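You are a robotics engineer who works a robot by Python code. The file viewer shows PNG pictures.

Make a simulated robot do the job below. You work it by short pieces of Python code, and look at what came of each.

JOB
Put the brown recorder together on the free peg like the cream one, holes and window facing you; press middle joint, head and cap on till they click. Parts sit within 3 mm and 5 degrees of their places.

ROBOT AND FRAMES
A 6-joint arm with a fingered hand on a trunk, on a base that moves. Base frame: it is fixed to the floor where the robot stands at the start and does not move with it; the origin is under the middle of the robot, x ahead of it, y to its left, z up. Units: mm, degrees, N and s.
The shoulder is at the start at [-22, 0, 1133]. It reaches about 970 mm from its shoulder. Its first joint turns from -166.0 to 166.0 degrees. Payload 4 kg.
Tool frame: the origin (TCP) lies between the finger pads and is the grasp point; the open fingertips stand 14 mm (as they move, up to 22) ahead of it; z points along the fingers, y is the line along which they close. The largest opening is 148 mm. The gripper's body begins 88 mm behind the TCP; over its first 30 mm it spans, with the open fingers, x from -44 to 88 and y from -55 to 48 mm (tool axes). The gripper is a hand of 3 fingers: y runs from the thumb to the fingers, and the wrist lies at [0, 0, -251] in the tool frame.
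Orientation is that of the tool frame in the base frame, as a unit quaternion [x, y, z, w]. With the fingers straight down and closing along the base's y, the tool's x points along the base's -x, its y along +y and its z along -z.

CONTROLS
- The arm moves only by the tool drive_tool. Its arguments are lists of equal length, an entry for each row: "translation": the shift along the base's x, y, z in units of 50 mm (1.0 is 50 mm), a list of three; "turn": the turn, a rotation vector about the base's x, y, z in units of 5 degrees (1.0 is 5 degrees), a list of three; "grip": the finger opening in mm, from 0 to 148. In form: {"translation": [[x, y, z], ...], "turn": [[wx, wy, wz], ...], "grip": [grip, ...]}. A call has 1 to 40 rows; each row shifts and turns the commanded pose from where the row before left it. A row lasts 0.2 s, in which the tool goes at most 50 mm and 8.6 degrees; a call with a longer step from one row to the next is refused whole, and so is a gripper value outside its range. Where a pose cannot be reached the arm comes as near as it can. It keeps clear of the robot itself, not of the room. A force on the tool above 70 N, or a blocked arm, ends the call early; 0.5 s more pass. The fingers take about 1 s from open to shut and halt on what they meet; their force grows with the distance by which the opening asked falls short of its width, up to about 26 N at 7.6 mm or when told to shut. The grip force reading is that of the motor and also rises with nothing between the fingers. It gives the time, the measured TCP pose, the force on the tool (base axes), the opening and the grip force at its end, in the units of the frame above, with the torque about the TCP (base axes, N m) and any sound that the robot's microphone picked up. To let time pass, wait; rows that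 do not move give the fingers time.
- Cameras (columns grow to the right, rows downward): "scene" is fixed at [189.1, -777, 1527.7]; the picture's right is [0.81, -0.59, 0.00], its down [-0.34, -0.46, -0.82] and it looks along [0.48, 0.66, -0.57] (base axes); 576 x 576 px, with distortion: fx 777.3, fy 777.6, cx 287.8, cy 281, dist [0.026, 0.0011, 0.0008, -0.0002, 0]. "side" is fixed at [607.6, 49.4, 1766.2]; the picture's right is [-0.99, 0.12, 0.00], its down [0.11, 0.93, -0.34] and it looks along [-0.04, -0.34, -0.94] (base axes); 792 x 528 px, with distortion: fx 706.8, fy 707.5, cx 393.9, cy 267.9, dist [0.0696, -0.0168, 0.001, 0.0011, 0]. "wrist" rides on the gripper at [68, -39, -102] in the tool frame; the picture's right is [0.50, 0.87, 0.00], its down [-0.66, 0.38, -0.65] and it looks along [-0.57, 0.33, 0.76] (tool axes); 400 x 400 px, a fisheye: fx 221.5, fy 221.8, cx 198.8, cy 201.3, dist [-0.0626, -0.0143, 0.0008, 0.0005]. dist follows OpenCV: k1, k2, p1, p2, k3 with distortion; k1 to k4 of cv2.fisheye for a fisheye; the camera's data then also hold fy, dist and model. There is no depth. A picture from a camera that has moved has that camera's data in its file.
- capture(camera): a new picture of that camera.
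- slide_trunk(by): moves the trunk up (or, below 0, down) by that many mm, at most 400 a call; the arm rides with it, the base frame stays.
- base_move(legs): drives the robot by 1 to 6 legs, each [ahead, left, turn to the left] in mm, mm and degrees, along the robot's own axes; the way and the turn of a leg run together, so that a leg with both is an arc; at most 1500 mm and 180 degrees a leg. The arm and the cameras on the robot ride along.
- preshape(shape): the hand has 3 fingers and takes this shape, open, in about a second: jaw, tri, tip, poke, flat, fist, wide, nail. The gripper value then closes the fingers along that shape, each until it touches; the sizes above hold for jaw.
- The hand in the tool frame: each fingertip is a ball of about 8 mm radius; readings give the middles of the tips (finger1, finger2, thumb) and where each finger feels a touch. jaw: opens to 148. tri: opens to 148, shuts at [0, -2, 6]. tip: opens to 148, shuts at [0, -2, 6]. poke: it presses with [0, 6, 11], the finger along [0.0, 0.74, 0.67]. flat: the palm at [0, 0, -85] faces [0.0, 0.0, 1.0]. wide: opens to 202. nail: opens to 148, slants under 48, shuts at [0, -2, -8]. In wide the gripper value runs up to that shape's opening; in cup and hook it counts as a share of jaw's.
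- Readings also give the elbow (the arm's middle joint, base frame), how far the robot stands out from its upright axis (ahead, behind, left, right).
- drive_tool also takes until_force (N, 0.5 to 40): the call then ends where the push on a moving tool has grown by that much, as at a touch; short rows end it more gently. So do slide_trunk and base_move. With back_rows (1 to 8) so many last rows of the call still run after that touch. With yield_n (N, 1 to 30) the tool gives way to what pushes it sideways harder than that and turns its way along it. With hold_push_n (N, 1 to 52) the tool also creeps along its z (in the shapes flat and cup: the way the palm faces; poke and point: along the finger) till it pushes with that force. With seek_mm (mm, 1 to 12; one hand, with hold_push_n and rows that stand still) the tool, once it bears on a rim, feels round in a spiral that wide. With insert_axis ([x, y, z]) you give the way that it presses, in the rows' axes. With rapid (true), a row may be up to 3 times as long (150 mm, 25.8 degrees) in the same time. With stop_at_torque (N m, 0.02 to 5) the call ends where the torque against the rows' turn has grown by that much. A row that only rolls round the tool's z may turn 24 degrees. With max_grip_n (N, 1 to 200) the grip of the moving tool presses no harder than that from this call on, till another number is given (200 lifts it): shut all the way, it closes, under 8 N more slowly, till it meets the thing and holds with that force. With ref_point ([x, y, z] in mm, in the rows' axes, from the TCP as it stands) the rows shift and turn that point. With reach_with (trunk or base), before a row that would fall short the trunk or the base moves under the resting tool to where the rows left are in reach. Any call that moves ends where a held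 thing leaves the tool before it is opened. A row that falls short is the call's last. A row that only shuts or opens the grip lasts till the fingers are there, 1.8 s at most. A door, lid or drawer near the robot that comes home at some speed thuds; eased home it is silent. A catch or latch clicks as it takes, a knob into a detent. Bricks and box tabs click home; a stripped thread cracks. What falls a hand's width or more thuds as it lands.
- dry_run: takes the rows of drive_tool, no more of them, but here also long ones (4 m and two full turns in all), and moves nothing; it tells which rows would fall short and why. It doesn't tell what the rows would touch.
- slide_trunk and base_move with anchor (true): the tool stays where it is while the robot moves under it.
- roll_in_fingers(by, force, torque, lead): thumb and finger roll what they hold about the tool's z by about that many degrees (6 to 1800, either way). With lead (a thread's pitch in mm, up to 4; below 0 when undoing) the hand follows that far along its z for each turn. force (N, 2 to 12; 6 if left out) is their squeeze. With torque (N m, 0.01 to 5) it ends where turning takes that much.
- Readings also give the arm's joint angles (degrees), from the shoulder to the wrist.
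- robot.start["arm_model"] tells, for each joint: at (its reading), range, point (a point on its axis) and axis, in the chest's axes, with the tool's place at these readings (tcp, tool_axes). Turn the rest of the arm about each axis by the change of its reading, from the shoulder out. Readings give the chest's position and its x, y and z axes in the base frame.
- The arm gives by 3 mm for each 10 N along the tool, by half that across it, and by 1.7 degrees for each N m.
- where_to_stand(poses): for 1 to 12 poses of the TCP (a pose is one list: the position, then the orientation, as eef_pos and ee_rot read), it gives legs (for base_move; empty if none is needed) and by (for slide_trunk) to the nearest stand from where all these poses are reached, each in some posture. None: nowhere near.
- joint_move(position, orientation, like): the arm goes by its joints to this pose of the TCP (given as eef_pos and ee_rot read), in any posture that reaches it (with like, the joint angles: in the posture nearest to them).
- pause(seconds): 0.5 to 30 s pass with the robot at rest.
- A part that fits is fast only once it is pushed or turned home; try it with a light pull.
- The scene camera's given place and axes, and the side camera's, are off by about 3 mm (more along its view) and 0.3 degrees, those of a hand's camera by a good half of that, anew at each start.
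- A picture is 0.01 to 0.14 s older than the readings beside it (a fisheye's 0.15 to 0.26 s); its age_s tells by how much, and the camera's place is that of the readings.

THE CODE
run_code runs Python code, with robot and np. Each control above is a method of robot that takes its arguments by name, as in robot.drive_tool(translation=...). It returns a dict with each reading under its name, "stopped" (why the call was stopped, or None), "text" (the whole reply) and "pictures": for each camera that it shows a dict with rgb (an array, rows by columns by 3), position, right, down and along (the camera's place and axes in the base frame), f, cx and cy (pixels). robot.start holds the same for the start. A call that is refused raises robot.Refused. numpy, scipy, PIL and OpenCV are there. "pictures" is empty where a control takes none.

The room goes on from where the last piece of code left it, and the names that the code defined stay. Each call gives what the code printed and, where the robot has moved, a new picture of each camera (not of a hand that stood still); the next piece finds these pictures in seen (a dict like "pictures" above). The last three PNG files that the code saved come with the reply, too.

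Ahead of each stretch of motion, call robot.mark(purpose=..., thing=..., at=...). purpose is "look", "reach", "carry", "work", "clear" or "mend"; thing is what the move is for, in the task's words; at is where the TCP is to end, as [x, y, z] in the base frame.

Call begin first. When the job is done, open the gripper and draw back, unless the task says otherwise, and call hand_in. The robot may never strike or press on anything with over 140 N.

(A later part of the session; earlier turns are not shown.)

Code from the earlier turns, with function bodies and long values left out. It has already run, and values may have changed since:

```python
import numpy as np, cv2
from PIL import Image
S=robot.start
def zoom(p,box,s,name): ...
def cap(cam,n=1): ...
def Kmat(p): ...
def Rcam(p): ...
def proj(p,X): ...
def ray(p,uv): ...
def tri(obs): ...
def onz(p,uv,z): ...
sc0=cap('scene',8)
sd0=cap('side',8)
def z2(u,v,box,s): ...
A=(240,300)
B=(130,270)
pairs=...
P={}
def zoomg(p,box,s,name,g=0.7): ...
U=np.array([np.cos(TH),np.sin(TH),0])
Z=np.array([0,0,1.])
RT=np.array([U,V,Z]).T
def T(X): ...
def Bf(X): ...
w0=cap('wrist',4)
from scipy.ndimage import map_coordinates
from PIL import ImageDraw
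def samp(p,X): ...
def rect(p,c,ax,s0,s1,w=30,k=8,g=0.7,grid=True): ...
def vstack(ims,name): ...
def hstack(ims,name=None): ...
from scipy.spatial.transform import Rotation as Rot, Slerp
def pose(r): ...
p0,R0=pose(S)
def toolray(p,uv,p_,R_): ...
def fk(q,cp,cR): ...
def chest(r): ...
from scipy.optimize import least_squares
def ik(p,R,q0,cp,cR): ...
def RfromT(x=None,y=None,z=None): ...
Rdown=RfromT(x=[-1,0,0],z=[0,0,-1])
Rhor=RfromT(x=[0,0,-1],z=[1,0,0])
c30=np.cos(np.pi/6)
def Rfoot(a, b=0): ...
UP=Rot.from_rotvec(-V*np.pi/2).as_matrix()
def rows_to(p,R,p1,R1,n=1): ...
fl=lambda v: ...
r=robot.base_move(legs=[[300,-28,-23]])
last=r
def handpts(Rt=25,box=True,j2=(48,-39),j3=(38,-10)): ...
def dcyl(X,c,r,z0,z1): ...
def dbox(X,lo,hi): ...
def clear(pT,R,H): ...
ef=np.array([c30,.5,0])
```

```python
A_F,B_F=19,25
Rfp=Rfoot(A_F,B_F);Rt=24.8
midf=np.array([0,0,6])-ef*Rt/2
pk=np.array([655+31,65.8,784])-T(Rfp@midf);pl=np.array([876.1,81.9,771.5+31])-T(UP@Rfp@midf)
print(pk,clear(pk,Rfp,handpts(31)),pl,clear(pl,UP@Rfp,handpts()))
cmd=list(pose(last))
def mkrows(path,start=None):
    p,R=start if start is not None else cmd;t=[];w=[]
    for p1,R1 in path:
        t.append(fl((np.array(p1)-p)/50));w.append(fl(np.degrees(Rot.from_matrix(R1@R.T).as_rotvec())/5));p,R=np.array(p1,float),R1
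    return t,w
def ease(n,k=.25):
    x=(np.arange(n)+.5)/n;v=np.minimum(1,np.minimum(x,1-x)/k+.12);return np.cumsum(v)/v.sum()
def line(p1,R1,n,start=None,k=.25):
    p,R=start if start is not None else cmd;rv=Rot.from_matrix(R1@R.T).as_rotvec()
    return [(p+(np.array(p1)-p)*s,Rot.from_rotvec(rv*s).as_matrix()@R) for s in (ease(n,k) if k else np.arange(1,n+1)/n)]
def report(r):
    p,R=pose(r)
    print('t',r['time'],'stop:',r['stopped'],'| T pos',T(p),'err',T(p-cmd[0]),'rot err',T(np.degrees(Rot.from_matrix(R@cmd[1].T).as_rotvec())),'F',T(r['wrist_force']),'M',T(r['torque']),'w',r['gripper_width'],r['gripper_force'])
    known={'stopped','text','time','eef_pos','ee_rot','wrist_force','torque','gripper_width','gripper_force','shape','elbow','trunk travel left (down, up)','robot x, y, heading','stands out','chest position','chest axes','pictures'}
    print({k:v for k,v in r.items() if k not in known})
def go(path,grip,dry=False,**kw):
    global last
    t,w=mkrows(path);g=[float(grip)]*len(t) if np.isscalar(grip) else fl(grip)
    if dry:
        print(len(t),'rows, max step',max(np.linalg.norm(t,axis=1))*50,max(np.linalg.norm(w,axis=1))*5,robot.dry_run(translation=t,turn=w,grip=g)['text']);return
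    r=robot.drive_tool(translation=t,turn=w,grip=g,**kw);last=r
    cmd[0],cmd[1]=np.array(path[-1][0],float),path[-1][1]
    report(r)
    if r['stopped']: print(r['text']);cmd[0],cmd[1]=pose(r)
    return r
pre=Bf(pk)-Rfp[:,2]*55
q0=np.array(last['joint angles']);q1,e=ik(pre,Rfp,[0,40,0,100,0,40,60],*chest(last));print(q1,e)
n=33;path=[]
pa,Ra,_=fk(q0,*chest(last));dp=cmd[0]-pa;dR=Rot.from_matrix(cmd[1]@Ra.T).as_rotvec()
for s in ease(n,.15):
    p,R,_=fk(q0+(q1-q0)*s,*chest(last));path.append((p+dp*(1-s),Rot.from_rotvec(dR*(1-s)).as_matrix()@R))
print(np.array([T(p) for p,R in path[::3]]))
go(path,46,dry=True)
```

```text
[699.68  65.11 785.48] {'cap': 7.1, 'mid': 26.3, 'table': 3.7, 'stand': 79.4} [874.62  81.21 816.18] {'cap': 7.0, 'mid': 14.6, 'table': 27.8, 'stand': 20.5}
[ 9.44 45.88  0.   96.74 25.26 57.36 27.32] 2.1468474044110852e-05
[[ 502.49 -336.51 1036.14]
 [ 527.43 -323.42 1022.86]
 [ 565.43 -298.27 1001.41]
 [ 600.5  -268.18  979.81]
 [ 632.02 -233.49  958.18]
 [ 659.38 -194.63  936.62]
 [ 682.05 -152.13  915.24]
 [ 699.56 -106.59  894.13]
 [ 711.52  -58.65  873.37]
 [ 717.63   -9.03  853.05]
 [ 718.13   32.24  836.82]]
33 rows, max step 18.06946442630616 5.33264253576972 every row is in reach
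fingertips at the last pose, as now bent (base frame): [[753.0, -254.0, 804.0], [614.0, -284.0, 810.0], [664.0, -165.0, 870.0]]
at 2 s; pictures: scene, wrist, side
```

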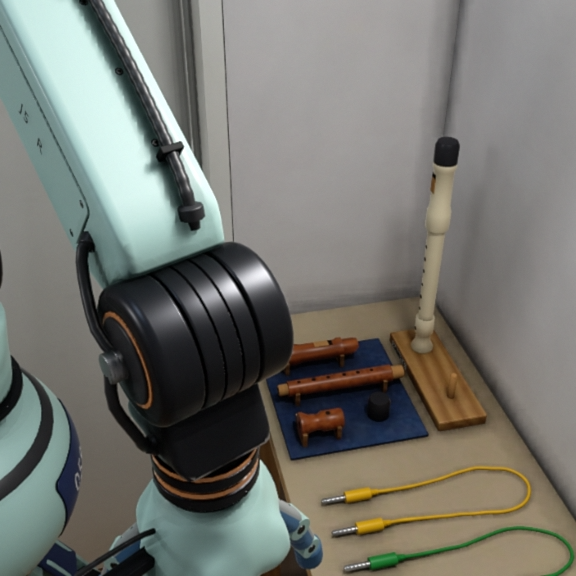

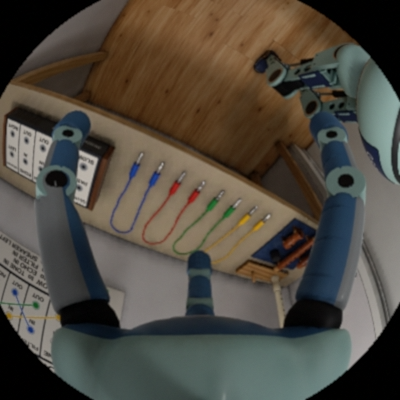

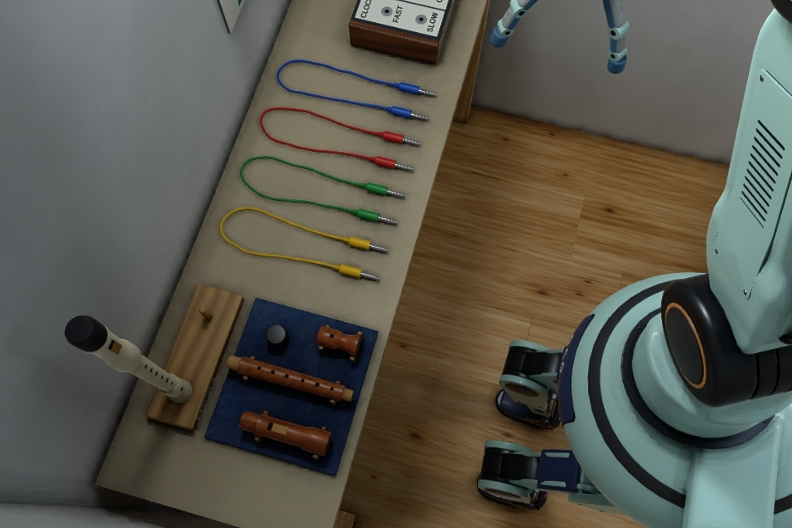

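```python
n=24;path=[]
for s in ease(n,.15):
    p,R,_=fk(q0+(q1-q0)*s,*chest(last));path.append((p+dp*(1-s),Rot.from_rotvec(dR*(1-s)).as_matrix()@R))
robot.mark(purpose='reach',thing='foot joint of the brown recorder',at=fl(Bf(pk)))
r=go(path,np.interp(np.arange(n),[0,15],[140,46]))
w1=cap('wrist',4);s1=cap('scene',4);d1=cap('side',4);r1=r
zoomg(w1,(0,0,400,400),3,'a.png');zoomg(s1,(220,240,460,480),5,'b.png');zoomg(d1,(180,220,420,460),5,'c.png')
```

```text
t 7.7 stop: None | T pos [718.21  42.56 833.9 ] err [ 0.63 -0.57  1.29] rot err [-0.09  0.25  0.08] F [ 0.57 -0.85 -0.1 ] M [0.01 0.   0.  ] w 45.8 0.1
{'fingertips': [[25.8, 15.4, 6.9], [-26.1, 15.1, 6.5], [0.1, -30.7, 6.0]], 'joint angles': [9.6, 46.0, 0.0, 96.5, 25.0, 57.6, 27.5], "joints allow a turn about the tool's z of": [140.0, -200.0]}
at 8 s; pictures: scene, wrist, side, a.png, b.png, c.png
```

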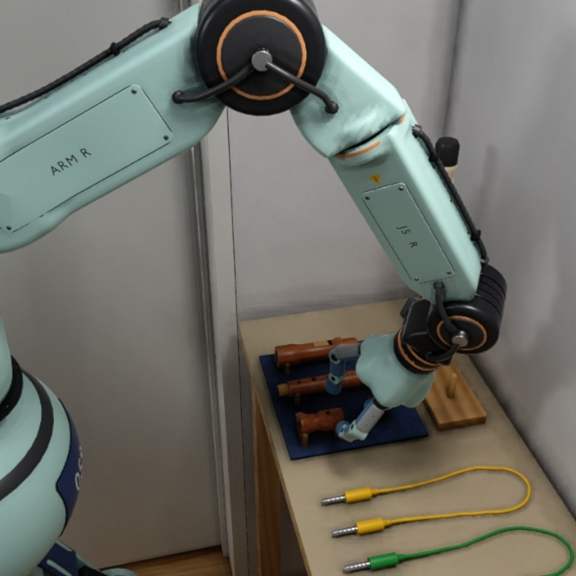

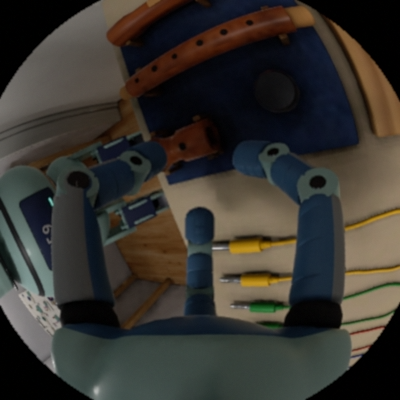

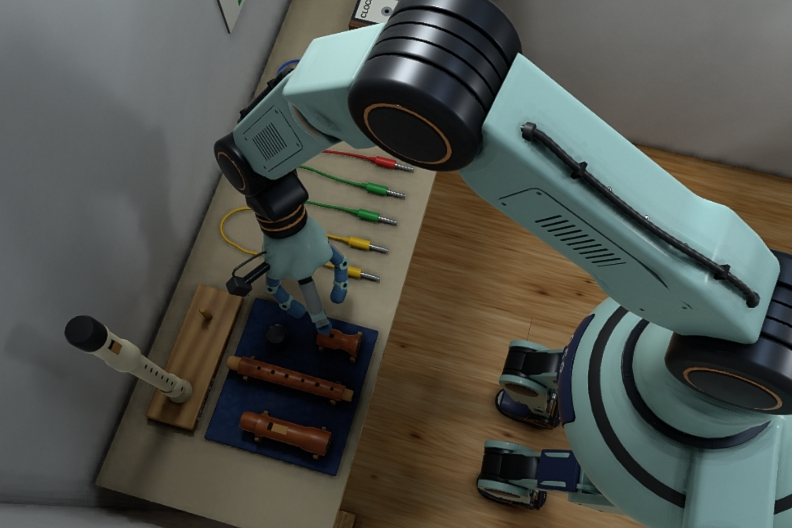

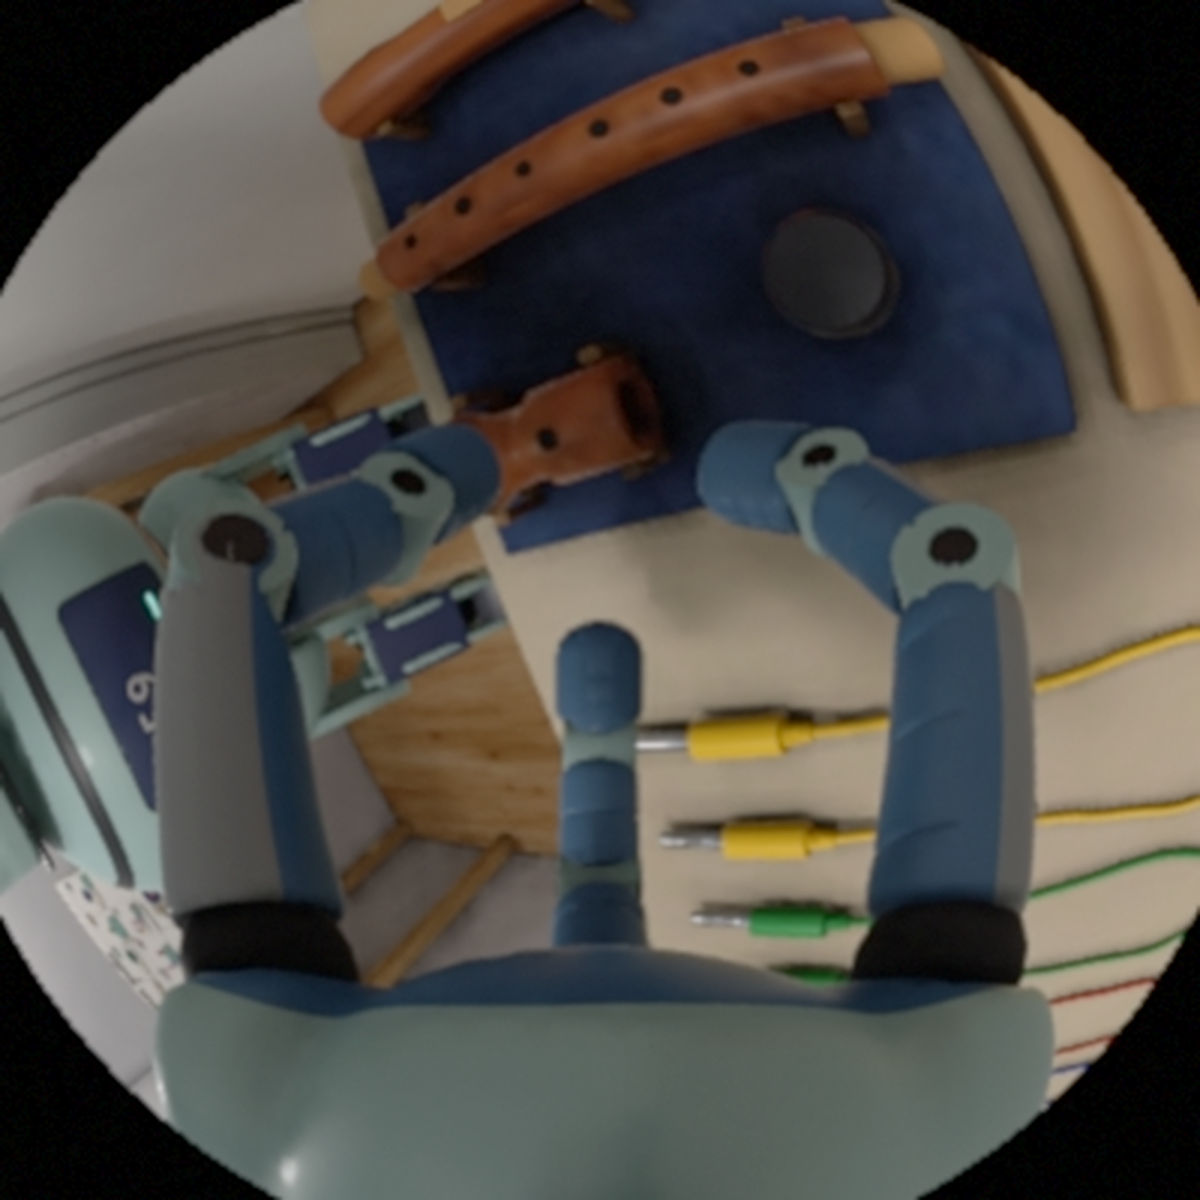

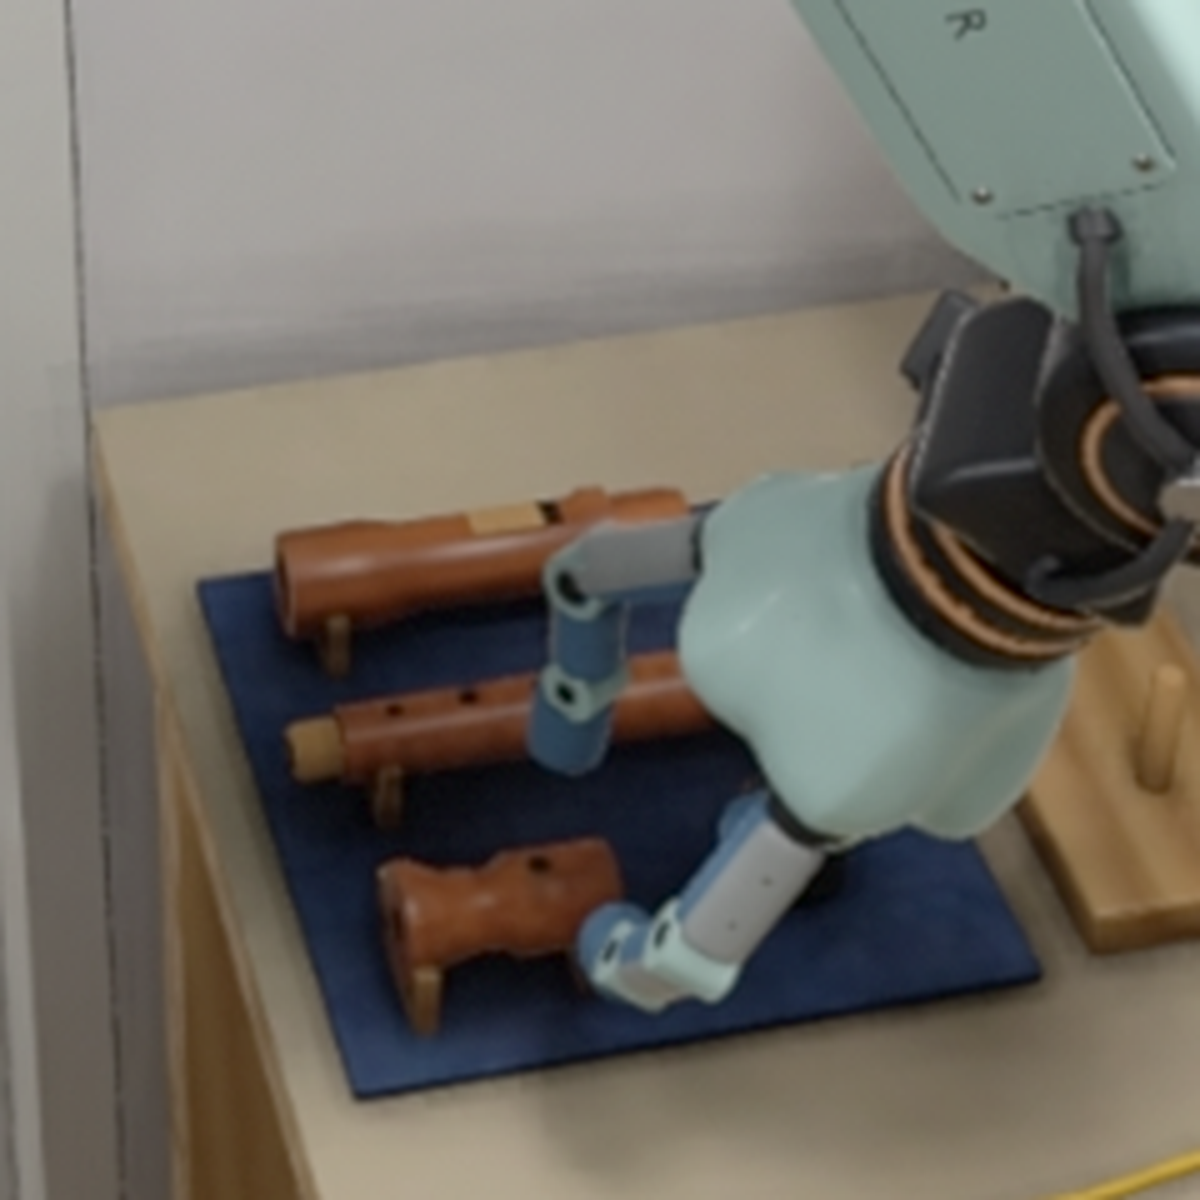

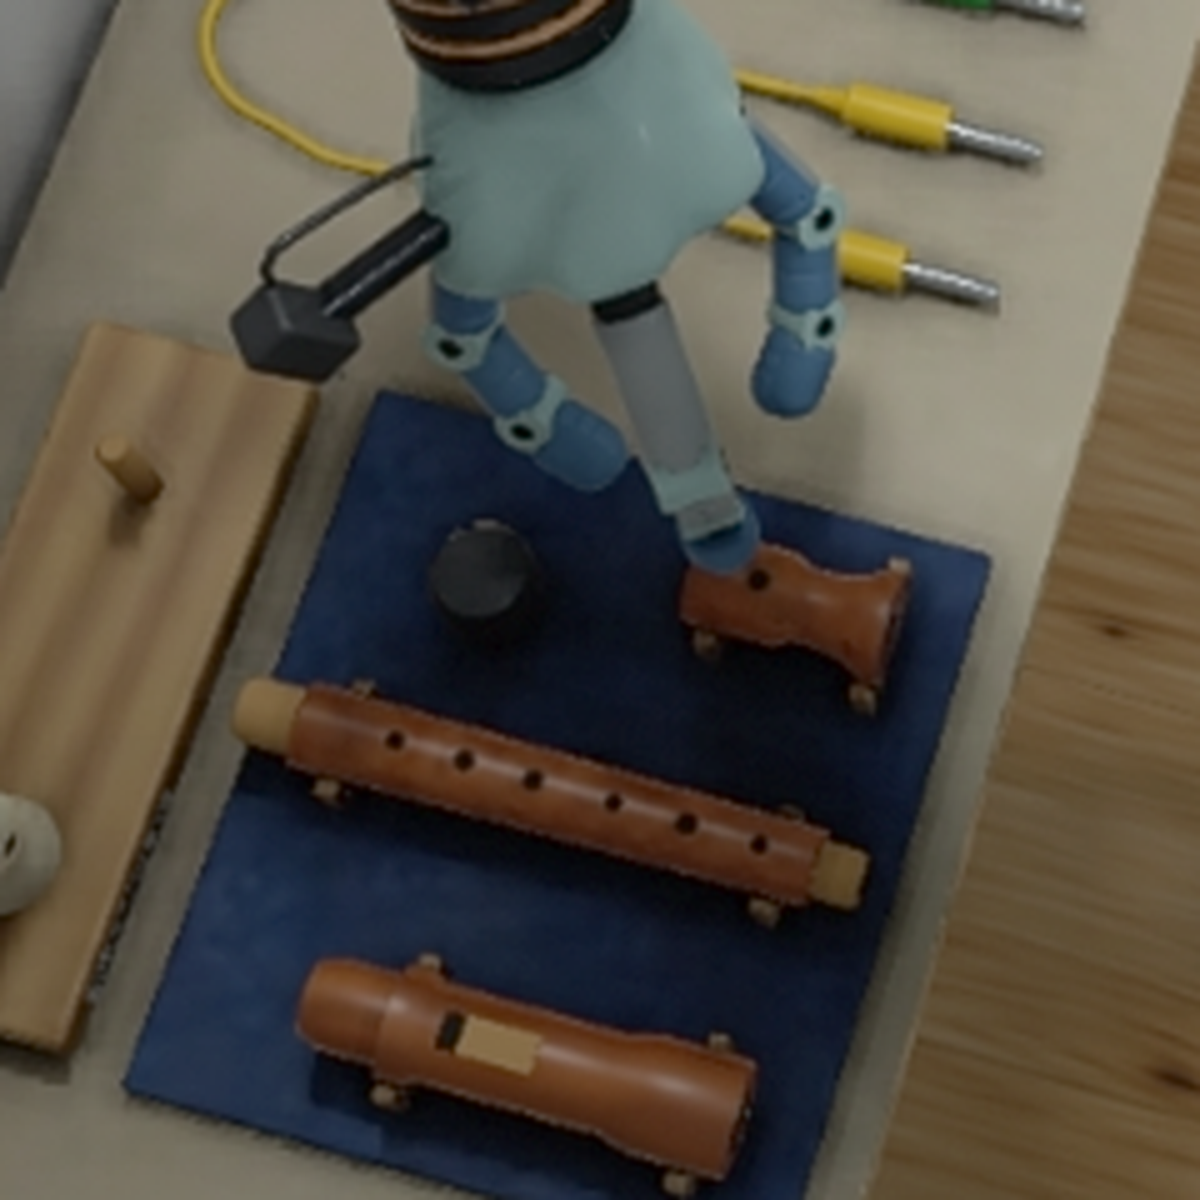

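```python
def gray(p): return p.get('rgbf',p['rgb'].astype(np.float32))
def blob(p,uv,rad,ch=0,dark=True):
    im=gray(p)[...,ch];uv=np.array(uv,float)
    for it in range(5):
        g=np.arange(-rad,rad+.01,.25);X,Y=np.meshgrid(g,g);m=np.hypot(X,Y)
        v=map_coordinates(im,[uv[1]+Y,uv[0]+X],order=3)
        ring=(m>rad*.85)&(m<=rad);Aa=np.c_[np.ones(ring.sum()),X[ring],Y[ring]];c=np.linalg.lstsq(Aa,v[ring],rcond=None)[0]
        d=1-v/(c[0]+c[1]*X+c[2]*Y)
        if not dark:d=-d
        d=d*(m<=rad);w=np.clip(d-.35*d.max(),0,None);uv=uv+np.array([(w*X).sum(),(w*Y).sum()])/w.sum()
    return uv
wpts={'h1':(748,68),'h2':(671,96),'h3':(598,128),'h4':(523,169),'h5':(463,205),'h6':(410,242),'foothole':(547,439)}
OBS=[]  # (camera kind, picture, point name, uv, sigma)
for k,uv in wpts.items():
    a=blob(sc0,z2(*pairs[k][0],A,5),2.8);b=blob(sd0,z2(*pairs[k][1],B,5),3.5);c=blob(w1,z2(*uv,(0,0),3),5)
    OBS+=[('scene',sc0,k,a,.2),('side',sd0,k,b,.2),('wrist',w1,k,c,.3)]
    print(k,a-z2(*pairs[k][0],A,5),b-z2(*pairs[k][1],B,5),c-z2(*uv,(0,0),3),'pred',proj(w1,P[k])[0]-c)
for k in('matA','matB','matC','matD','st1','st2','pegtop','captop','win'):
    OBS+=[('scene',sc0,k,z2(*pairs[k][0],A,5),.5),('side',sd0,k,z2(*pairs[k][1],B,5),.5)]
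for k,uv in{'matB':(507,553),'matC':(1076,429),'captop':(827,271)}.items():
    OBS.append(('wrist',w1,k,z2(*uv,(0,0),3),.7));print(k,proj(w1,P[k])[0]-z2(*uv,(0,0),3))
def overlay(p,box,s,name,curves=[],pts=[],g=.7):
    im=Image.fromarray((np.clip(gray(p)/255.,0,1)**g*255).astype(np.uint8)).crop(box);im=im.resize((im.width*s,im.height*s),Image.LANCZOS)
    D=ImageDraw.Draw(im)
    f=lambda X:[tuple(q) for q in (proj(p,X)-np.array(box[:2])+.5)*s-.5]
    for c in curves:D.line(f(c),fill=(0,255,0),width=1)
    for q in pts:
        x,y=f(q)[0];D.ellipse([x-2,y-2,x+2,y+2],fill=(255,0,0))
    if name:im.save(name)
    return im
def circ(c,n,r,k=48):
    n=np.array(n,float)/np.linalg.norm(n);a=np.cross(n,[.3,.5,.81]);a/=np.linalg.norm(a);b=np.cross(n,a);t=np.linspace(0,2*np.pi,k+1)[:,None]
    return np.array(c)+r*(a*np.cos(t)+b*np.sin(t))
def balls(r,p):
    pp,R=pose(r);return [circ(pp+R@np.array(t),pp+R@np.array(t)-p['position'],8) for t in r['fingertips']]
overlay(w1,(110,100,300,260),6,'a.png',balls(r1,w1));overlay(s1,(310,350,390,450),10,'b.png',balls(r1,s1));overlay(d1,(260,270,360,350),10,'c.png',balls(r1,d1))
```

```text
h1 [0.03 0.05] [-0.25  0.05] [ 0.16 -0.04] pred [2.41 3.36]
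h2 [-0.02  0.18] [-0.05  0.04] [ 0.03 -0.03] pred [2.78 3.1 ]
h3 [-0.06  0.03] [-0.07  0.19] [0.23 0.11] pred [3.08 3.17]
h4 [-0.06  0.16] [-0.02  0.11] [ 0.02 -0.1 ] pred [2.96 2.91]
h5 [ 0.01 -0.01] [0.21 0.09] [-0.07  0.18] pred [3.06 2.52]
h6 [0.01 0.16] [-0.03  0.04] [ 0.1  -0.25] pred [3.16 2.41]
foothole [-0.06 -0.12] [0.04 0.14] [-0.06 -0.07] pred [3.09 3.09]
matB [3.49 1.81]
matC [0.63 2.69]
captop [0.93 3.71]
at 8 s; pictures: a.png, b.png, c.png
```

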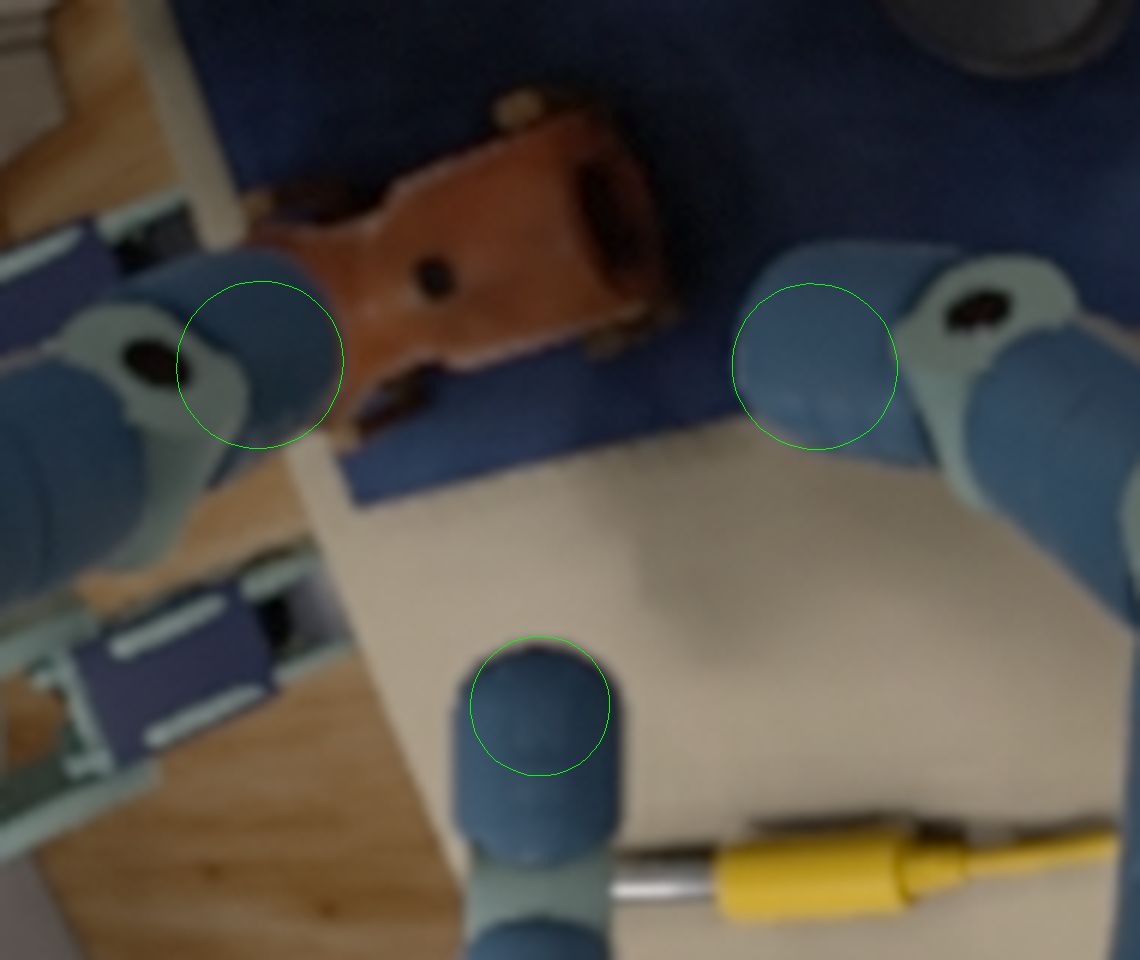

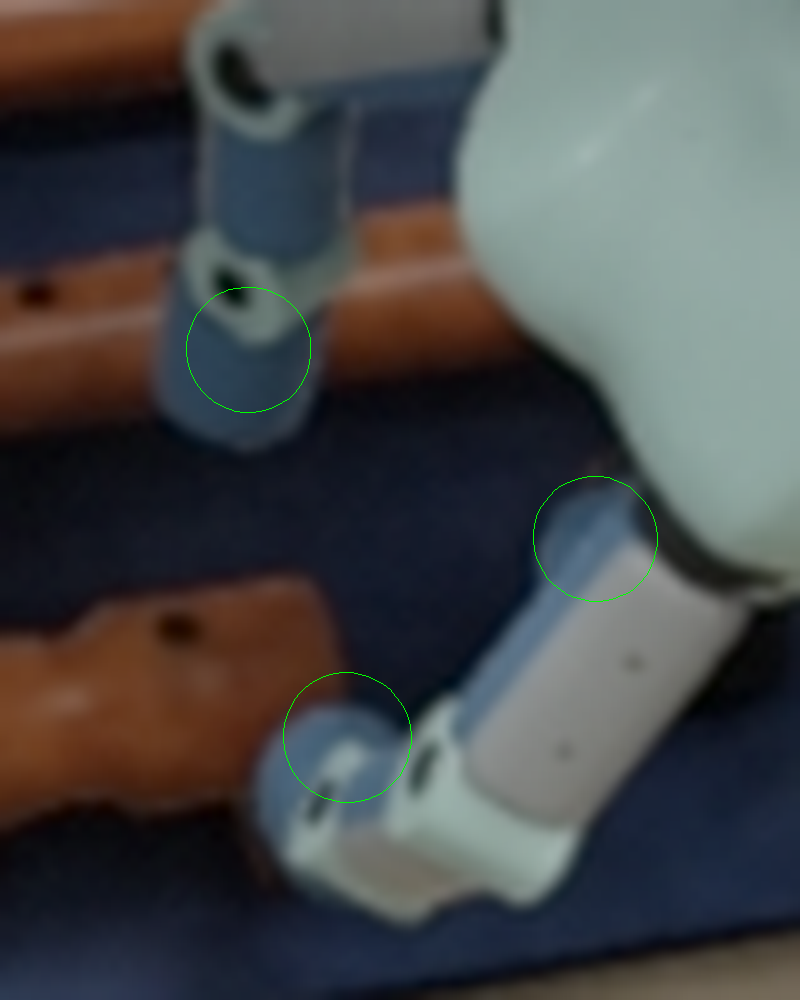

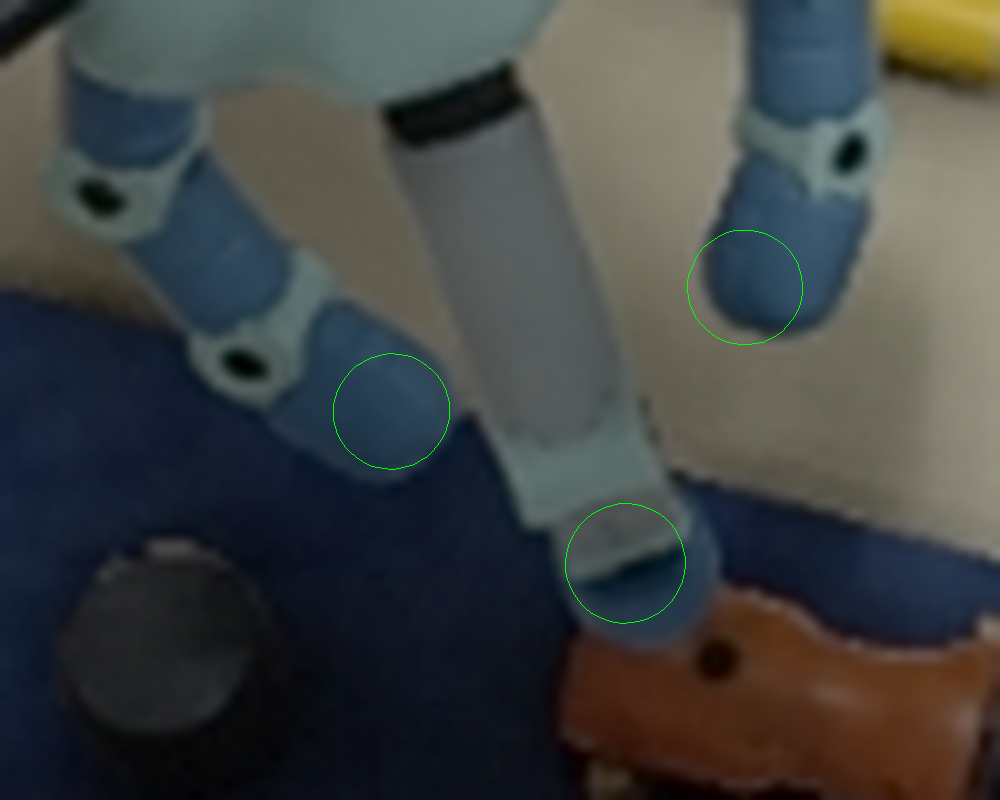

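```python
# dots: (camera kind, picture, reading, finger angle, side, joint, uv)
DOT=[]
def adddots(kind,p,r,key,lst,box,s,rad):
    for ang,side,j,uv in lst:
        u0=z2(*uv,box,s);u=blob(p,u0,rad[j-2],ch=1);print(kind,ang,j,u-u0)
        if np.linalg.norm(u-u0)>.8:u=u0
        DOT.append((kind,p,r,key,ang,side,j,u))
adddots('wrist',w1,r1,'k1',[(30,-1,2,(952,546)),(30,-1,3,(819,455)),(270,1,2,(235,540)),(270,1,3,(408,482))],(0,0),3,(11,7.5))
adddots('scene',s1,r1,'k1',[(270,-1,2,(570,583)),(270,-1,3,(565,692)),(150,1,2,(662,938)),(150,1,3,(610,950))],(220,240),5,(3.5,3))
adddots('side',d1,r1,'k1',[(30,-1,2,(450,348)),(30,-1,3,(521,432)),(150,1,2,(823,218)),(150,1,3,(824,326))],(180,220),5,(3.5,3))
adddots('wrist',w0,S,'k0',[(30,-1,2,(1037,541)),(30,-1,3,(995,402)),(270,1,2,(168,535)),(270,1,3,(204,399))],(0,0),3,(11,7.5))
WR={id(w0):S,id(w1):r1}
for w_,r_ in((w0,S),(w1,r1)):
    pp,R=pose(r_);print(R.T@(w_['position']-pp),(R.T@Rcam(w_).T).round(4).ravel())
```

```text
wrist 30 2 [ 0.29 -0.06]
wrist 30 3 [-0.02 -0.05]
wrist 270 2 [ 0.66 -1.16]
wrist 270 3 [-0.07 -0.19]
scene 270 2 [-0.24  1.19]
scene 270 3 [0.03 0.34]
scene 150 2 [-0.3  -0.75]
scene 150 3 [-0.11  0.39]
side 30 2 [-0.07  0.18]
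side 30 3 [0.14 0.01]
side 150 2 [0.18 0.31]
side 150 3 [0.17 0.13]
wrist 30 2 [-0.15  0.25]
wrist 30 3 [-0.51  0.18]
wrist 270 2 [ 0.83 -0.26]
wrist 270 3 [-0.03  0.13]
[  67.2   -40.6  -102.22] [ 0.5  -0.65 -0.57  0.87  0.38  0.33 -0.   -0.66  0.76]
[  66.71  -39.05 -101.45] [ 0.5  -0.66 -0.57  0.87  0.38  0.33 -0.   -0.65  0.76]
at 8 s; pictures: none, as the robot has not moved
```

```python
CT0=np.array([67.6,-39.1,-102.]);CR0=None
pp,R=pose(r1);CR0=R.T@Rcam(w1).T   # columns: right, down, along in tool
def campic(p,pos,Rc):
    q=dict(p);q['position']=pos;q['right'],q['down'],q['along']=Rc.T;return q
def rv(x): return Rot.from_rotvec(np.radians(x)).as_matrix()
VIEWS={'k0':(w0,S),'k1':(w1,r1)}
def bundle(verbose=True):
    global CAL,PT,TP
    names=sorted({o[2] for o in OBS});keys=list(VIEWS);dk=sorted({d[3] for d in DOT})
    vid={id(v[0]):k for k,v in VIEWS.items()}
    x0=np.r_[np.zeros(18),np.zeros(6*len(keys)),np.concatenate([P[n] for n in names]),np.concatenate([[60,-44,45,-10] if k!='k0' else [66,-47,78,-14] for k in dk]),9,8]
    def unpack(x):
        cal={'scene':x[0:6],'side':x[6:12],'wrist':x[12:18]};o=18;tp={}
        for k in keys:
            a,b=pose(VIEWS[k][1]);tp[k]=(a+x[o:o+3],rv(x[o+3:o+6])@b);o+=6
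        pt={n:x[o+3*i:o+3*i+3] for i,n in enumerate(names)};o+=3*len(names)
        dj={k:x[o+4*i:o+4*i+4] for i,k in enumerate(dk)}
        return cal,tp,pt,dj,x[-2:]
    def cam(kind,p,cal,tp):
        c=cal[kind]
        if kind=='wrist':
            a,b=tp[vid[id(p)]];return campic(p,a+b@(CT0+c[:3]),b@rv(c[3:])@CR0)
        return campic(p,p['position']+c[:3],rv(c[3:])@Rcam(p).T)
    def f(x,show=False):
        cal,tp,pt,dj,wd=unpack(x);res=[]
        for k,p in(('scene',sc0),('side',sd0)):res+=[Rcam(p)@cal[k][:3]/[2.5,2.5,4],cal[k][3:]/.25]
        res+=[cal['wrist'][:3]/1.5,cal['wrist'][3:]/.18]
        for k in keys:
            w_,r_=VIEWS[k];a,b=pose(r_);res+=[(tp[k][0]-a)/.6,np.degrees(Rot.from_matrix(tp[k][1]@b.T).as_rotvec())/.12]
            res+=[(tp[k][0]+tp[k][1]@CT0-w_['position'])/.6,np.degrees(Rot.from_matrix(tp[k][1]@CR0@Rcam(w_)).as_rotvec())/.15]
        cams={}
        for kind,p,n,uv,sg in OBS:
            if id(p) not in cams:cams[id(p)]=cam(kind,p,cal,tp)
            e=proj(cams[id(p)],pt[n])[0]-uv;res.append(e/sg)
            if show and np.abs(e/sg).max()>1.5:print(kind,n,e)
        for kind,p,r_,k,ang,side,j,uv in DOT:
            e_=np.array([np.cos(np.radians(ang)),np.sin(np.radians(ang)),0]);n_=np.cross(Z,e_)
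            X=e_*dj[k][2*(j-2)]+Z*dj[k][2*(j-2)+1]+n_*side*wd[j-2]
            e=proj(cam(kind,p,cal,tp),tp[k][0]+tp[k][1]@X)[0]-uv;res.append(e/(1. if kind=='wrist' else .45))
            if show:print(kind,k,ang,j,e)
        return np.concatenate(res)
    s=least_squares(f,x0,loss='soft_l1',f_scale=2);CAL,TP,PT,dj,wd=unpack(s.x)
    if verbose:
        f(s.x,True);print('cost',s.cost,CAL,dj,wd)
        for k in keys:print(k,T(TP[k][0]-pose(VIEWS[k][1])[0]))
        C=np.linalg.inv(s.jac.T@s.jac);sd=np.sqrt(np.diag(C))
        for i,n in enumerate(names):print(n,T(PT[n]),sd[18+6*len(keys)+3*i:][:3])
bundle()
def fix(kind,p,tp=None):
    c=CAL[kind]
    if kind=='wrist':
        a,b=tp;return campic(p,a+b@(CT0+c[:3]),b@rv(c[3:])@CR0)
    return campic(p,p['position']+c[:3],rv(c[3:])@Rcam(p).T)
```

```text
wrist k1 30 2 [ 1.63 -0.85]
wrist k1 30 3 [-2.16  1.13]
wrist k1 270 2 [3.1  0.61]
wrist k1 270 3 [-6.21 -8.09]
scene k1 270 2 [0.28 2.19]
scene k1 270 3 [-3.99 -0.91]
scene k1 150 2 [0.05 0.45]
scene k1 150 3 [ 0.39 -0.7 ]
side k1 30 2 [-0.4  -0.31]
side k1 30 3 [ 0.75 -0.16]
side k1 150 2 [ 0.17 -0.54]
side k1 150 3 [-0.54  0.23]
wrist k0 30 2 [-0.57 -0.83]
wrist k0 30 3 [ 0.5  -0.14]
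wrist k0 270 2 [-0.56  0.82]
wrist k0 270 3 [0.49 0.13]
cost 66.13225685352684 {'scene': array([ 1.2 ,  0.69, -0.62,  0.23, -0.03,  0.  ]), 'side': array([ 0.16,  0.5 ,  1.22,  0.1 , -0.08, -0.04]), 'wrist': array([ 0.03, -0.73,  0.09, -0.01, -0.08, -0.15])} {'k0': array([ 67.22, -45.68,  78.75, -14.45]), 'k1': array([ 57.41, -40.48,  45.01,  -8.46])} [8.37 8.35]
k0 [ 0.46 -0.51  0.17]
k1 [-0.44 -0.21 -0.24]
captop [771.2   86.41 794.23] [0.72 1.03 1.83]
foothole [693.45  69.16 800.47] [0.63 0.99 1.52]
h1 [776.58 138.78 799.07] [0.66 1.08 1.64]
h2 [756.52 138.91 798.74] [0.64 1.09 1.61]
h3 [736.57 139.   798.52] [0.63 1.1  1.59]
h4 [713.41 139.01 798.19] [0.63 1.12 1.57]
h5 [692.42 139.07 798.14] [0.64 1.13 1.56]
h6 [671.29 139.03 797.75] [0.66 1.15 1.55]
matA [635.8  244.01 763.91] [0.97 1.55 2.06]
matB [635.76  36.09 762.77] [0.85 1.11 1.75]
matC [824.91  36.23 761.42] [0.8  0.99 1.9 ]
matD [824.58 243.8  763.98] [1.08 1.42 2.14]
pegtop [875.72  84.62 815.98] [0.99 1.11 1.93]
st1 [840.52  41.45 774.3 ] [0.94 1.09 2.  ]
st2 [909.02  41.23 774.51] [1.06 1.1  2.1 ]
win [735.5  208.98 800.7 ] [0.91 1.35 1.92]
at 8 s; pictures: none, as the robot has not moved
```

```python
def bundle(verbose=True):
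    global CAL,PT,TP
    names=sorted({o[2] for o in OBS});keys=list(VIEWS);dkey=lambda k,ang:(k,ang==270 and k!='k0');dk=sorted({dkey(d[3],d[4]) for d in DOT})
    vid={id(v[0]):k for k,v in VIEWS.items()}
    x0=np.r_[np.zeros(18),np.zeros(6*len(keys)),np.concatenate([P[n] for n in names]),np.concatenate([[60,-44,45,-10] if k[0]!='k0' else [66,-47,78,-14] for k in dk]),9,8]
    def unpack(x):
        cal={'scene':x[0:6],'side':x[6:12],'wrist':x[12:18]};o=18;tp={}
        for k in keys:
            a,b=pose(VIEWS[k][1]);tp[k]=(a+x[o:o+3],rv(x[o+3:o+6])@b);o+=6
        pt={n:x[o+3*i:o+3*i+3] for i,n in enumerate(names)};o+=3*len(names)
        dj={k:x[o+4*i:o+4*i+4] for i,k in enumerate(dk)}
        return cal,tp,pt,dj,x[-2:]
    def cam(kind,p,cal,tp):
        c=cal[kind]
        if kind=='wrist':
            a,b=tp[vid[id(p)]];return campic(p,a+b@(CT0+c[:3]),b@rv(c[3:])@CR0)
        return campic(p,p['position']+c[:3],rv(c[3:])@Rcam(p).T)
    def f(x,show=False):
        cal,tp,pt,dj,wd=unpack(x);res=[]
        for k,p in(('scene',sc0),('side',sd0)):res+=[Rcam(p)@cal[k][:3]/[2.5,2.5,4],cal[k][3:]/.25]
        res+=[cal['wrist'][:3]/1.5,cal['wrist'][3:]/.18]
        for k in keys:
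            w_,r_=VIEWS[k];a,b=pose(r_);res+=[(tp[k][0]-a)/.6,np.degrees(Rot.from_matrix(tp[k][1]@b.T).as_rotvec())/.12]
            res+=[(tp[k][0]+tp[k][1]@CT0-w_['position'])/.6,np.degrees(Rot.from_matrix(tp[k][1]@CR0@Rcam(w_)).as_rotvec())/.15]
        cams={}
        for kind,p,n,uv,sg in OBS:
            if id(p) not in cams:cams[id(p)]=cam(kind,p,cal,tp)
            e=proj(cams[id(p)],pt[n])[0]-uv;res.append(e/sg)
            if show and np.abs(e/sg).max()>1.5:print(kind,n,e)
        for kind,p,r_,k,ang,side,j,uv in DOT:
            e_=np.array([np.cos(np.radians(ang)),np.sin(np.radians(ang)),0]);n_=np.cross(Z,e_);d=dj[dkey(k,ang)]
            X=e_*d[2*(j-2)]+Z*d[2*(j-2)+1]+n_*side*wd[j-2]
            if id(p) not in cams:cams[id(p)]=cam(kind,p,cal,tp)
            e=proj(cams[id(p)],tp[k][0]+tp[k][1]@X)[0]-uv;res.append(e/(1. if kind=='wrist' else .45))
            if show:print(kind,k,ang,j,e)
        return np.concatenate(res)
    s=least_squares(f,x0,loss='soft_l1',f_scale=2);CAL,TP,PT,dj,wd=unpack(s.x)
    if verbose:
        f(s.x,True);print('cost',s.cost,CAL,dj,wd)
        for k in keys:print(k,T(TP[k][0]-pose(VIEWS[k][1])[0]))
        C=np.linalg.inv(s.jac.T@s.jac);sd=np.sqrt(np.diag(C))
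        for i,n in enumerate(names):print(n,T(PT[n]),sd[18+6*len(keys)+3*i:][:3])
bundle()
W1=fix('wrist',w1,TP['k1']);SC=fix('scene',sc0);SD=fix('side',sd0)
h=T(PT['foothole']);fa=np.array([h[0]-38.5,h[1],h[2]-13.7])
FOOT=[(0,16.5),(3,16.5),(12,12.7),(24,11),(31,13.7),(59,13.7),(59,8.7)]
def lathe(c,ax,prof):return [circ(np.array(c)+np.array(ax)*s,ax,r) for s,r in prof]
hstack([overlay(W1,(135,105,235,185),8,None,lathe(Bf(fa),U,FOOT)),overlay(W1,(135,105,235,185),8,None,g=.5)],'a.png')
hstack([overlay(SC,(285,395,355,455),11,None,lathe(Bf(fa),U,FOOT)),overlay(SD,(305,310,375,370),11,None,lathe(Bf(fa),U,FOOT))],'b.png')
overlay(W1,(235,55,315,125),10,'c.png',g=.45)
print(fa)
```

```text
wrist k1 30 2 [ 0.1 -0.9]
wrist k1 30 3 [-0.15 -0.33]
wrist k1 270 2 [-0.77  0.24]
wrist k1 270 3 [-0.16 -0.  ]
scene k1 270 2 [-0.1  0.6]
scene k1 270 3 [0.03 0.07]
scene k1 150 2 [ 0.16 -0.01]
scene k1 150 3 [0.11 0.01]
side k1 30 2 [ 0.1  -0.22]
side k1 30 3 [ 0.02 -0.05]
side k1 150 2 [-0.26 -0.06]
side k1 150 3 [ 0.01 -0.05]
wrist k0 30 2 [-0.53 -0.85]
wrist k0 30 3 [ 0.47 -0.12]
wrist k0 270 2 [-0.53  0.85]
wrist k0 270 3 [0.46 0.11]
cost 11.134150085254474 {'scene': array([ 1.15, -0.15, -0.76,  0.25, -0.04,  0.03]), 'side': array([ 0.06,  0.7 ,  0.94,  0.08, -0.07, -0.01]), 'wrist': array([-0.14, -0.85,  0.01, -0.1 , -0.08, -0.19])} {('k0', False): array([ 67.27, -45.57,  78.7 , -14.47]), ('k1', False): array([ 56.83, -39.98,  46.22,  -8.01]), ('k1', True): array([ 58.93, -41.06,  40.37, -12.91])} [8.01 8.15]
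k0 [ 0.46 -0.51  0.17]
k1 [-0.45 -0.2  -0.23]
captop [771.14  86.25 793.94] [0.71 1.05 1.83]
foothole [693.33  68.93 800.28] [0.61 1.01 1.53]
h1 [776.49 138.68 798.81] [0.65 1.09 1.64]
h2 [756.41 138.8  798.49] [0.63 1.1  1.61]
h3 [736.45 138.86 798.28] [0.62 1.11 1.59]
h4 [713.28 138.86 797.96] [0.62 1.13 1.57]
h5 [692.29 138.9  797.92] [0.63 1.14 1.56]
h6 [671.15 138.84 797.52] [0.64 1.16 1.56]
matA [635.61 243.81 763.71] [0.95 1.56 2.06]
matB [635.66  35.8  762.56] [0.84 1.13 1.76]
matC [824.93  35.99 761.23] [0.79 1.01 1.9 ]
matD [824.4  243.69 763.77] [1.06 1.43 2.15]
pegtop [875.68  84.54 815.69] [0.98 1.12 1.93]
st1 [840.5   41.32 774.  ] [0.94 1.1  2.01]
st2 [909.02  41.14 774.21] [1.06 1.12 2.1 ]
win [735.34 208.85 800.47] [0.89 1.36 1.92]
[654.83  68.93 786.58]
at 8 s; pictures: a.png, b.png, c.png
```

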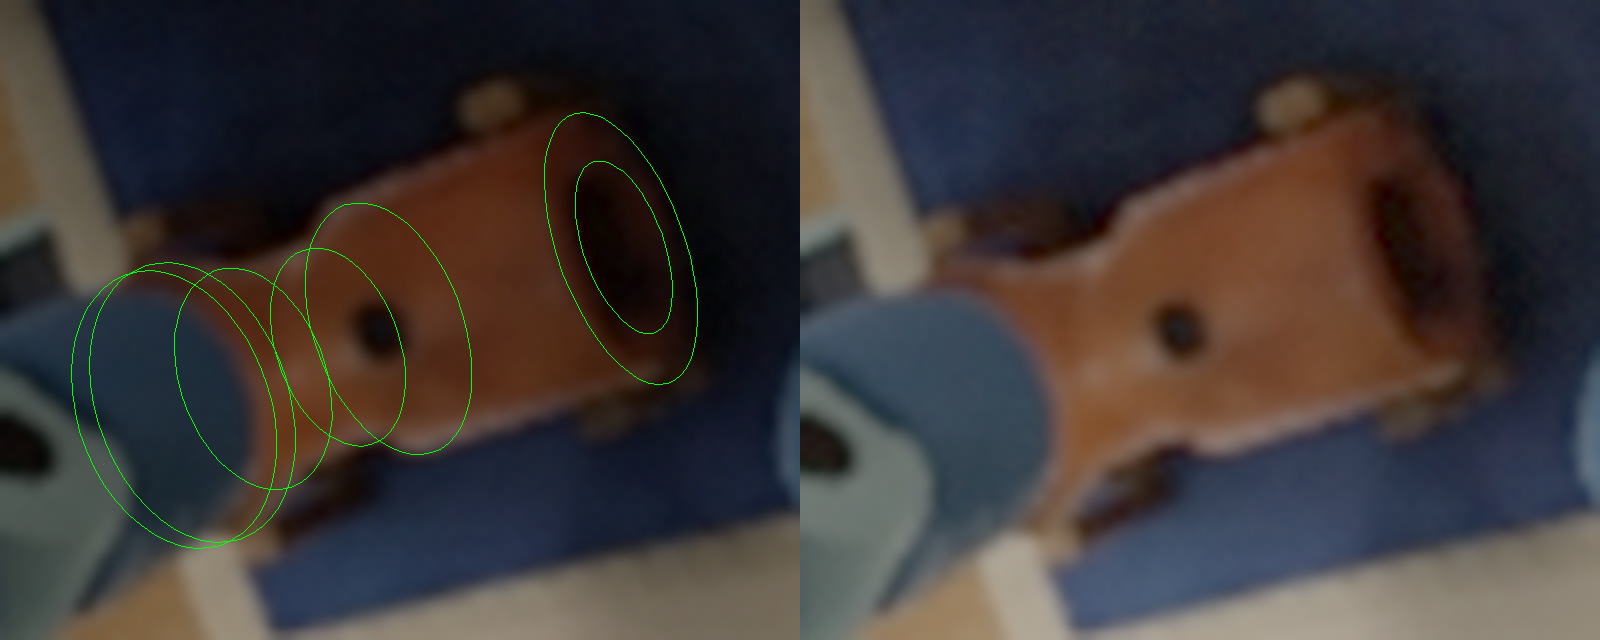

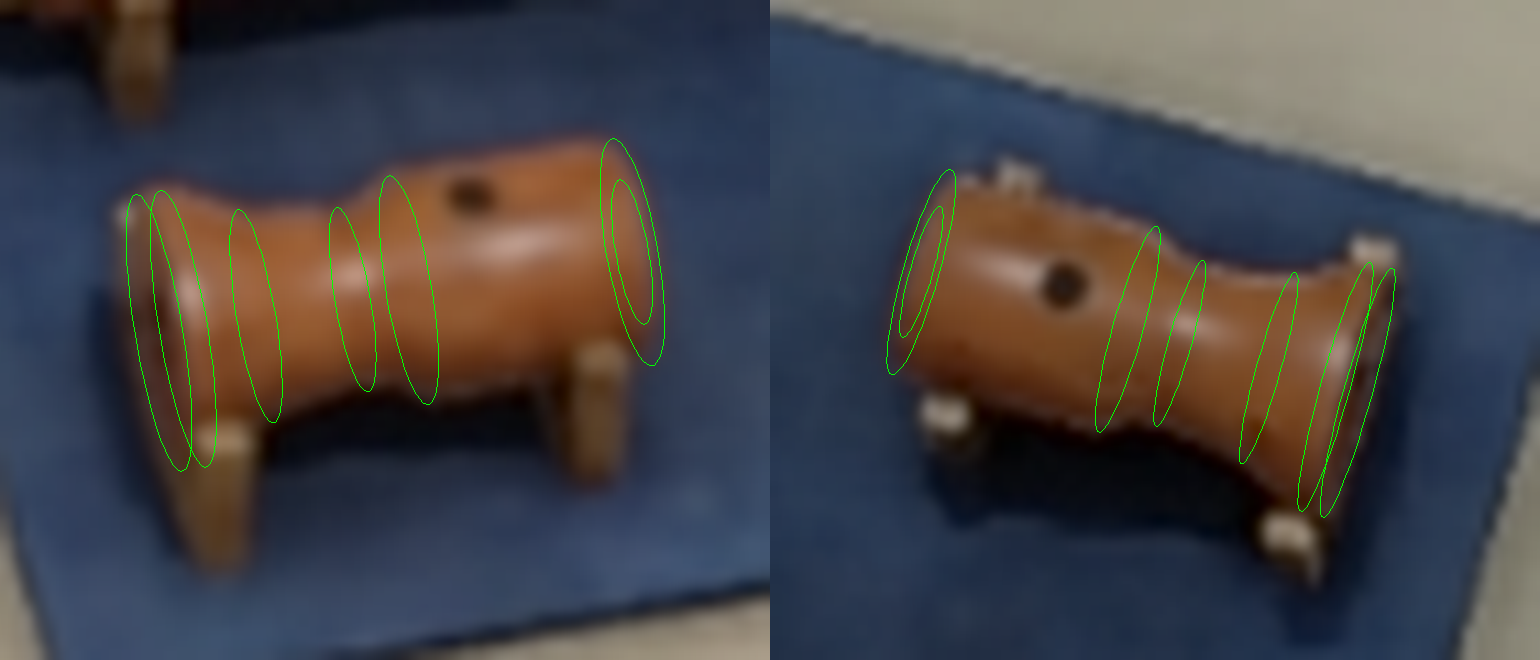

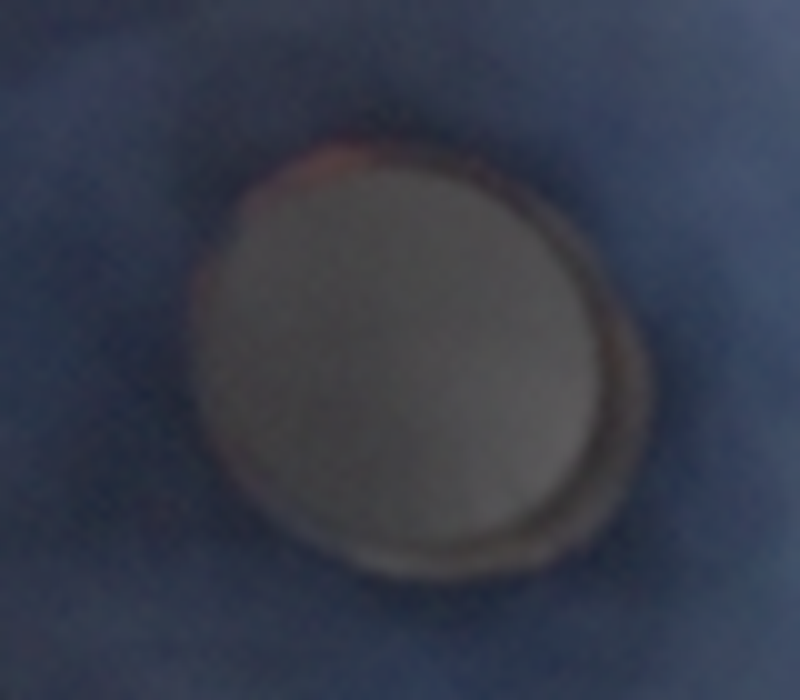

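```python
def clear(pT,R,H):
    X=np.array(pT)+H[:,:3]@(RT.T@R).T;rr=H[:,3]
    return {k:round(float((v-rr).min()),1) for k,v in dict(cap=dcyl(X,(771.1,86.2),15,750,794.5),mid=dbox(X,(642,127,750),(824,151,799)),table=dbox(X,(616,-800,700),(943,337,762.5)),stand=dbox(X,(841,41,750),(910,239,774.5)),
      posts=np.min([dbox(X,(u-3,69+s*w-2.2,750),(u+3,69+s*w+2.2,787)) for u,w in((658,19),(705,16.2)) for s in(-1,1)],0)).items()}
for a,b in((19,25),(17,25),(19,30),(17,30),(18,28)):
    R=Rfoot(a,b);m=np.array([0,0,6.5])-ef*24.8/2
    pk=fa+[31,0,0]-T(R@m);pl=np.array([875.7,84.5,774.2+31])-T(UP@R@m)
    cs=[clear(pk-T(R[:,2])*d,R,handpts(30.5,j2=(57,-40),j3=(46,-8))) for d in range(0,40,2)]
    print(a,b,{k:min(c[k] for c in cs) for k in cs[0]},clear(pl,UP@R,handpts(25,j2=(55,-40),j3=(42,-8))))
```

```text
19 25 {'cap': 0.8, 'mid': 25.0, 'table': 3.8, 'stand': 70.8, 'posts': 10.4} {'cap': 7.4, 'mid': 9.7, 'table': 27.7, 'stand': 18.3, 'posts': 32.4}
17 25 {'cap': 2.3, 'mid': 24.9, 'table': 5.1, 'stand': 72.5, 'posts': 10.8} {'cap': 5.2, 'mid': 9.4, 'table': 24.1, 'stand': 17.7, 'posts': 29.3}
19 30 {'cap': 1.4, 'mid': 27.4, 'table': 4.1, 'stand': 70.5, 'posts': 10.4} {'cap': 14.2, 'mid': 13.6, 'table': 27.7, 'stand': 18.3, 'posts': 40.9}
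17 30 {'cap': 2.8, 'mid': 27.3, 'table': 4.0, 'stand': 72.1, 'posts': 10.7} {'cap': 12.1, 'mid': 13.4, 'table': 24.1, 'stand': 17.7, 'posts': 38.5}
18 28 {'cap': 1.9, 'mid': 26.5, 'table': 4.8, 'stand': 71.4, 'posts': 10.6} {'cap': 10.6, 'mid': 12.1, 'table': 25.9, 'stand': 18.0, 'posts': 35.7}
at 8 s; pictures: none, as the robot has not moved
```

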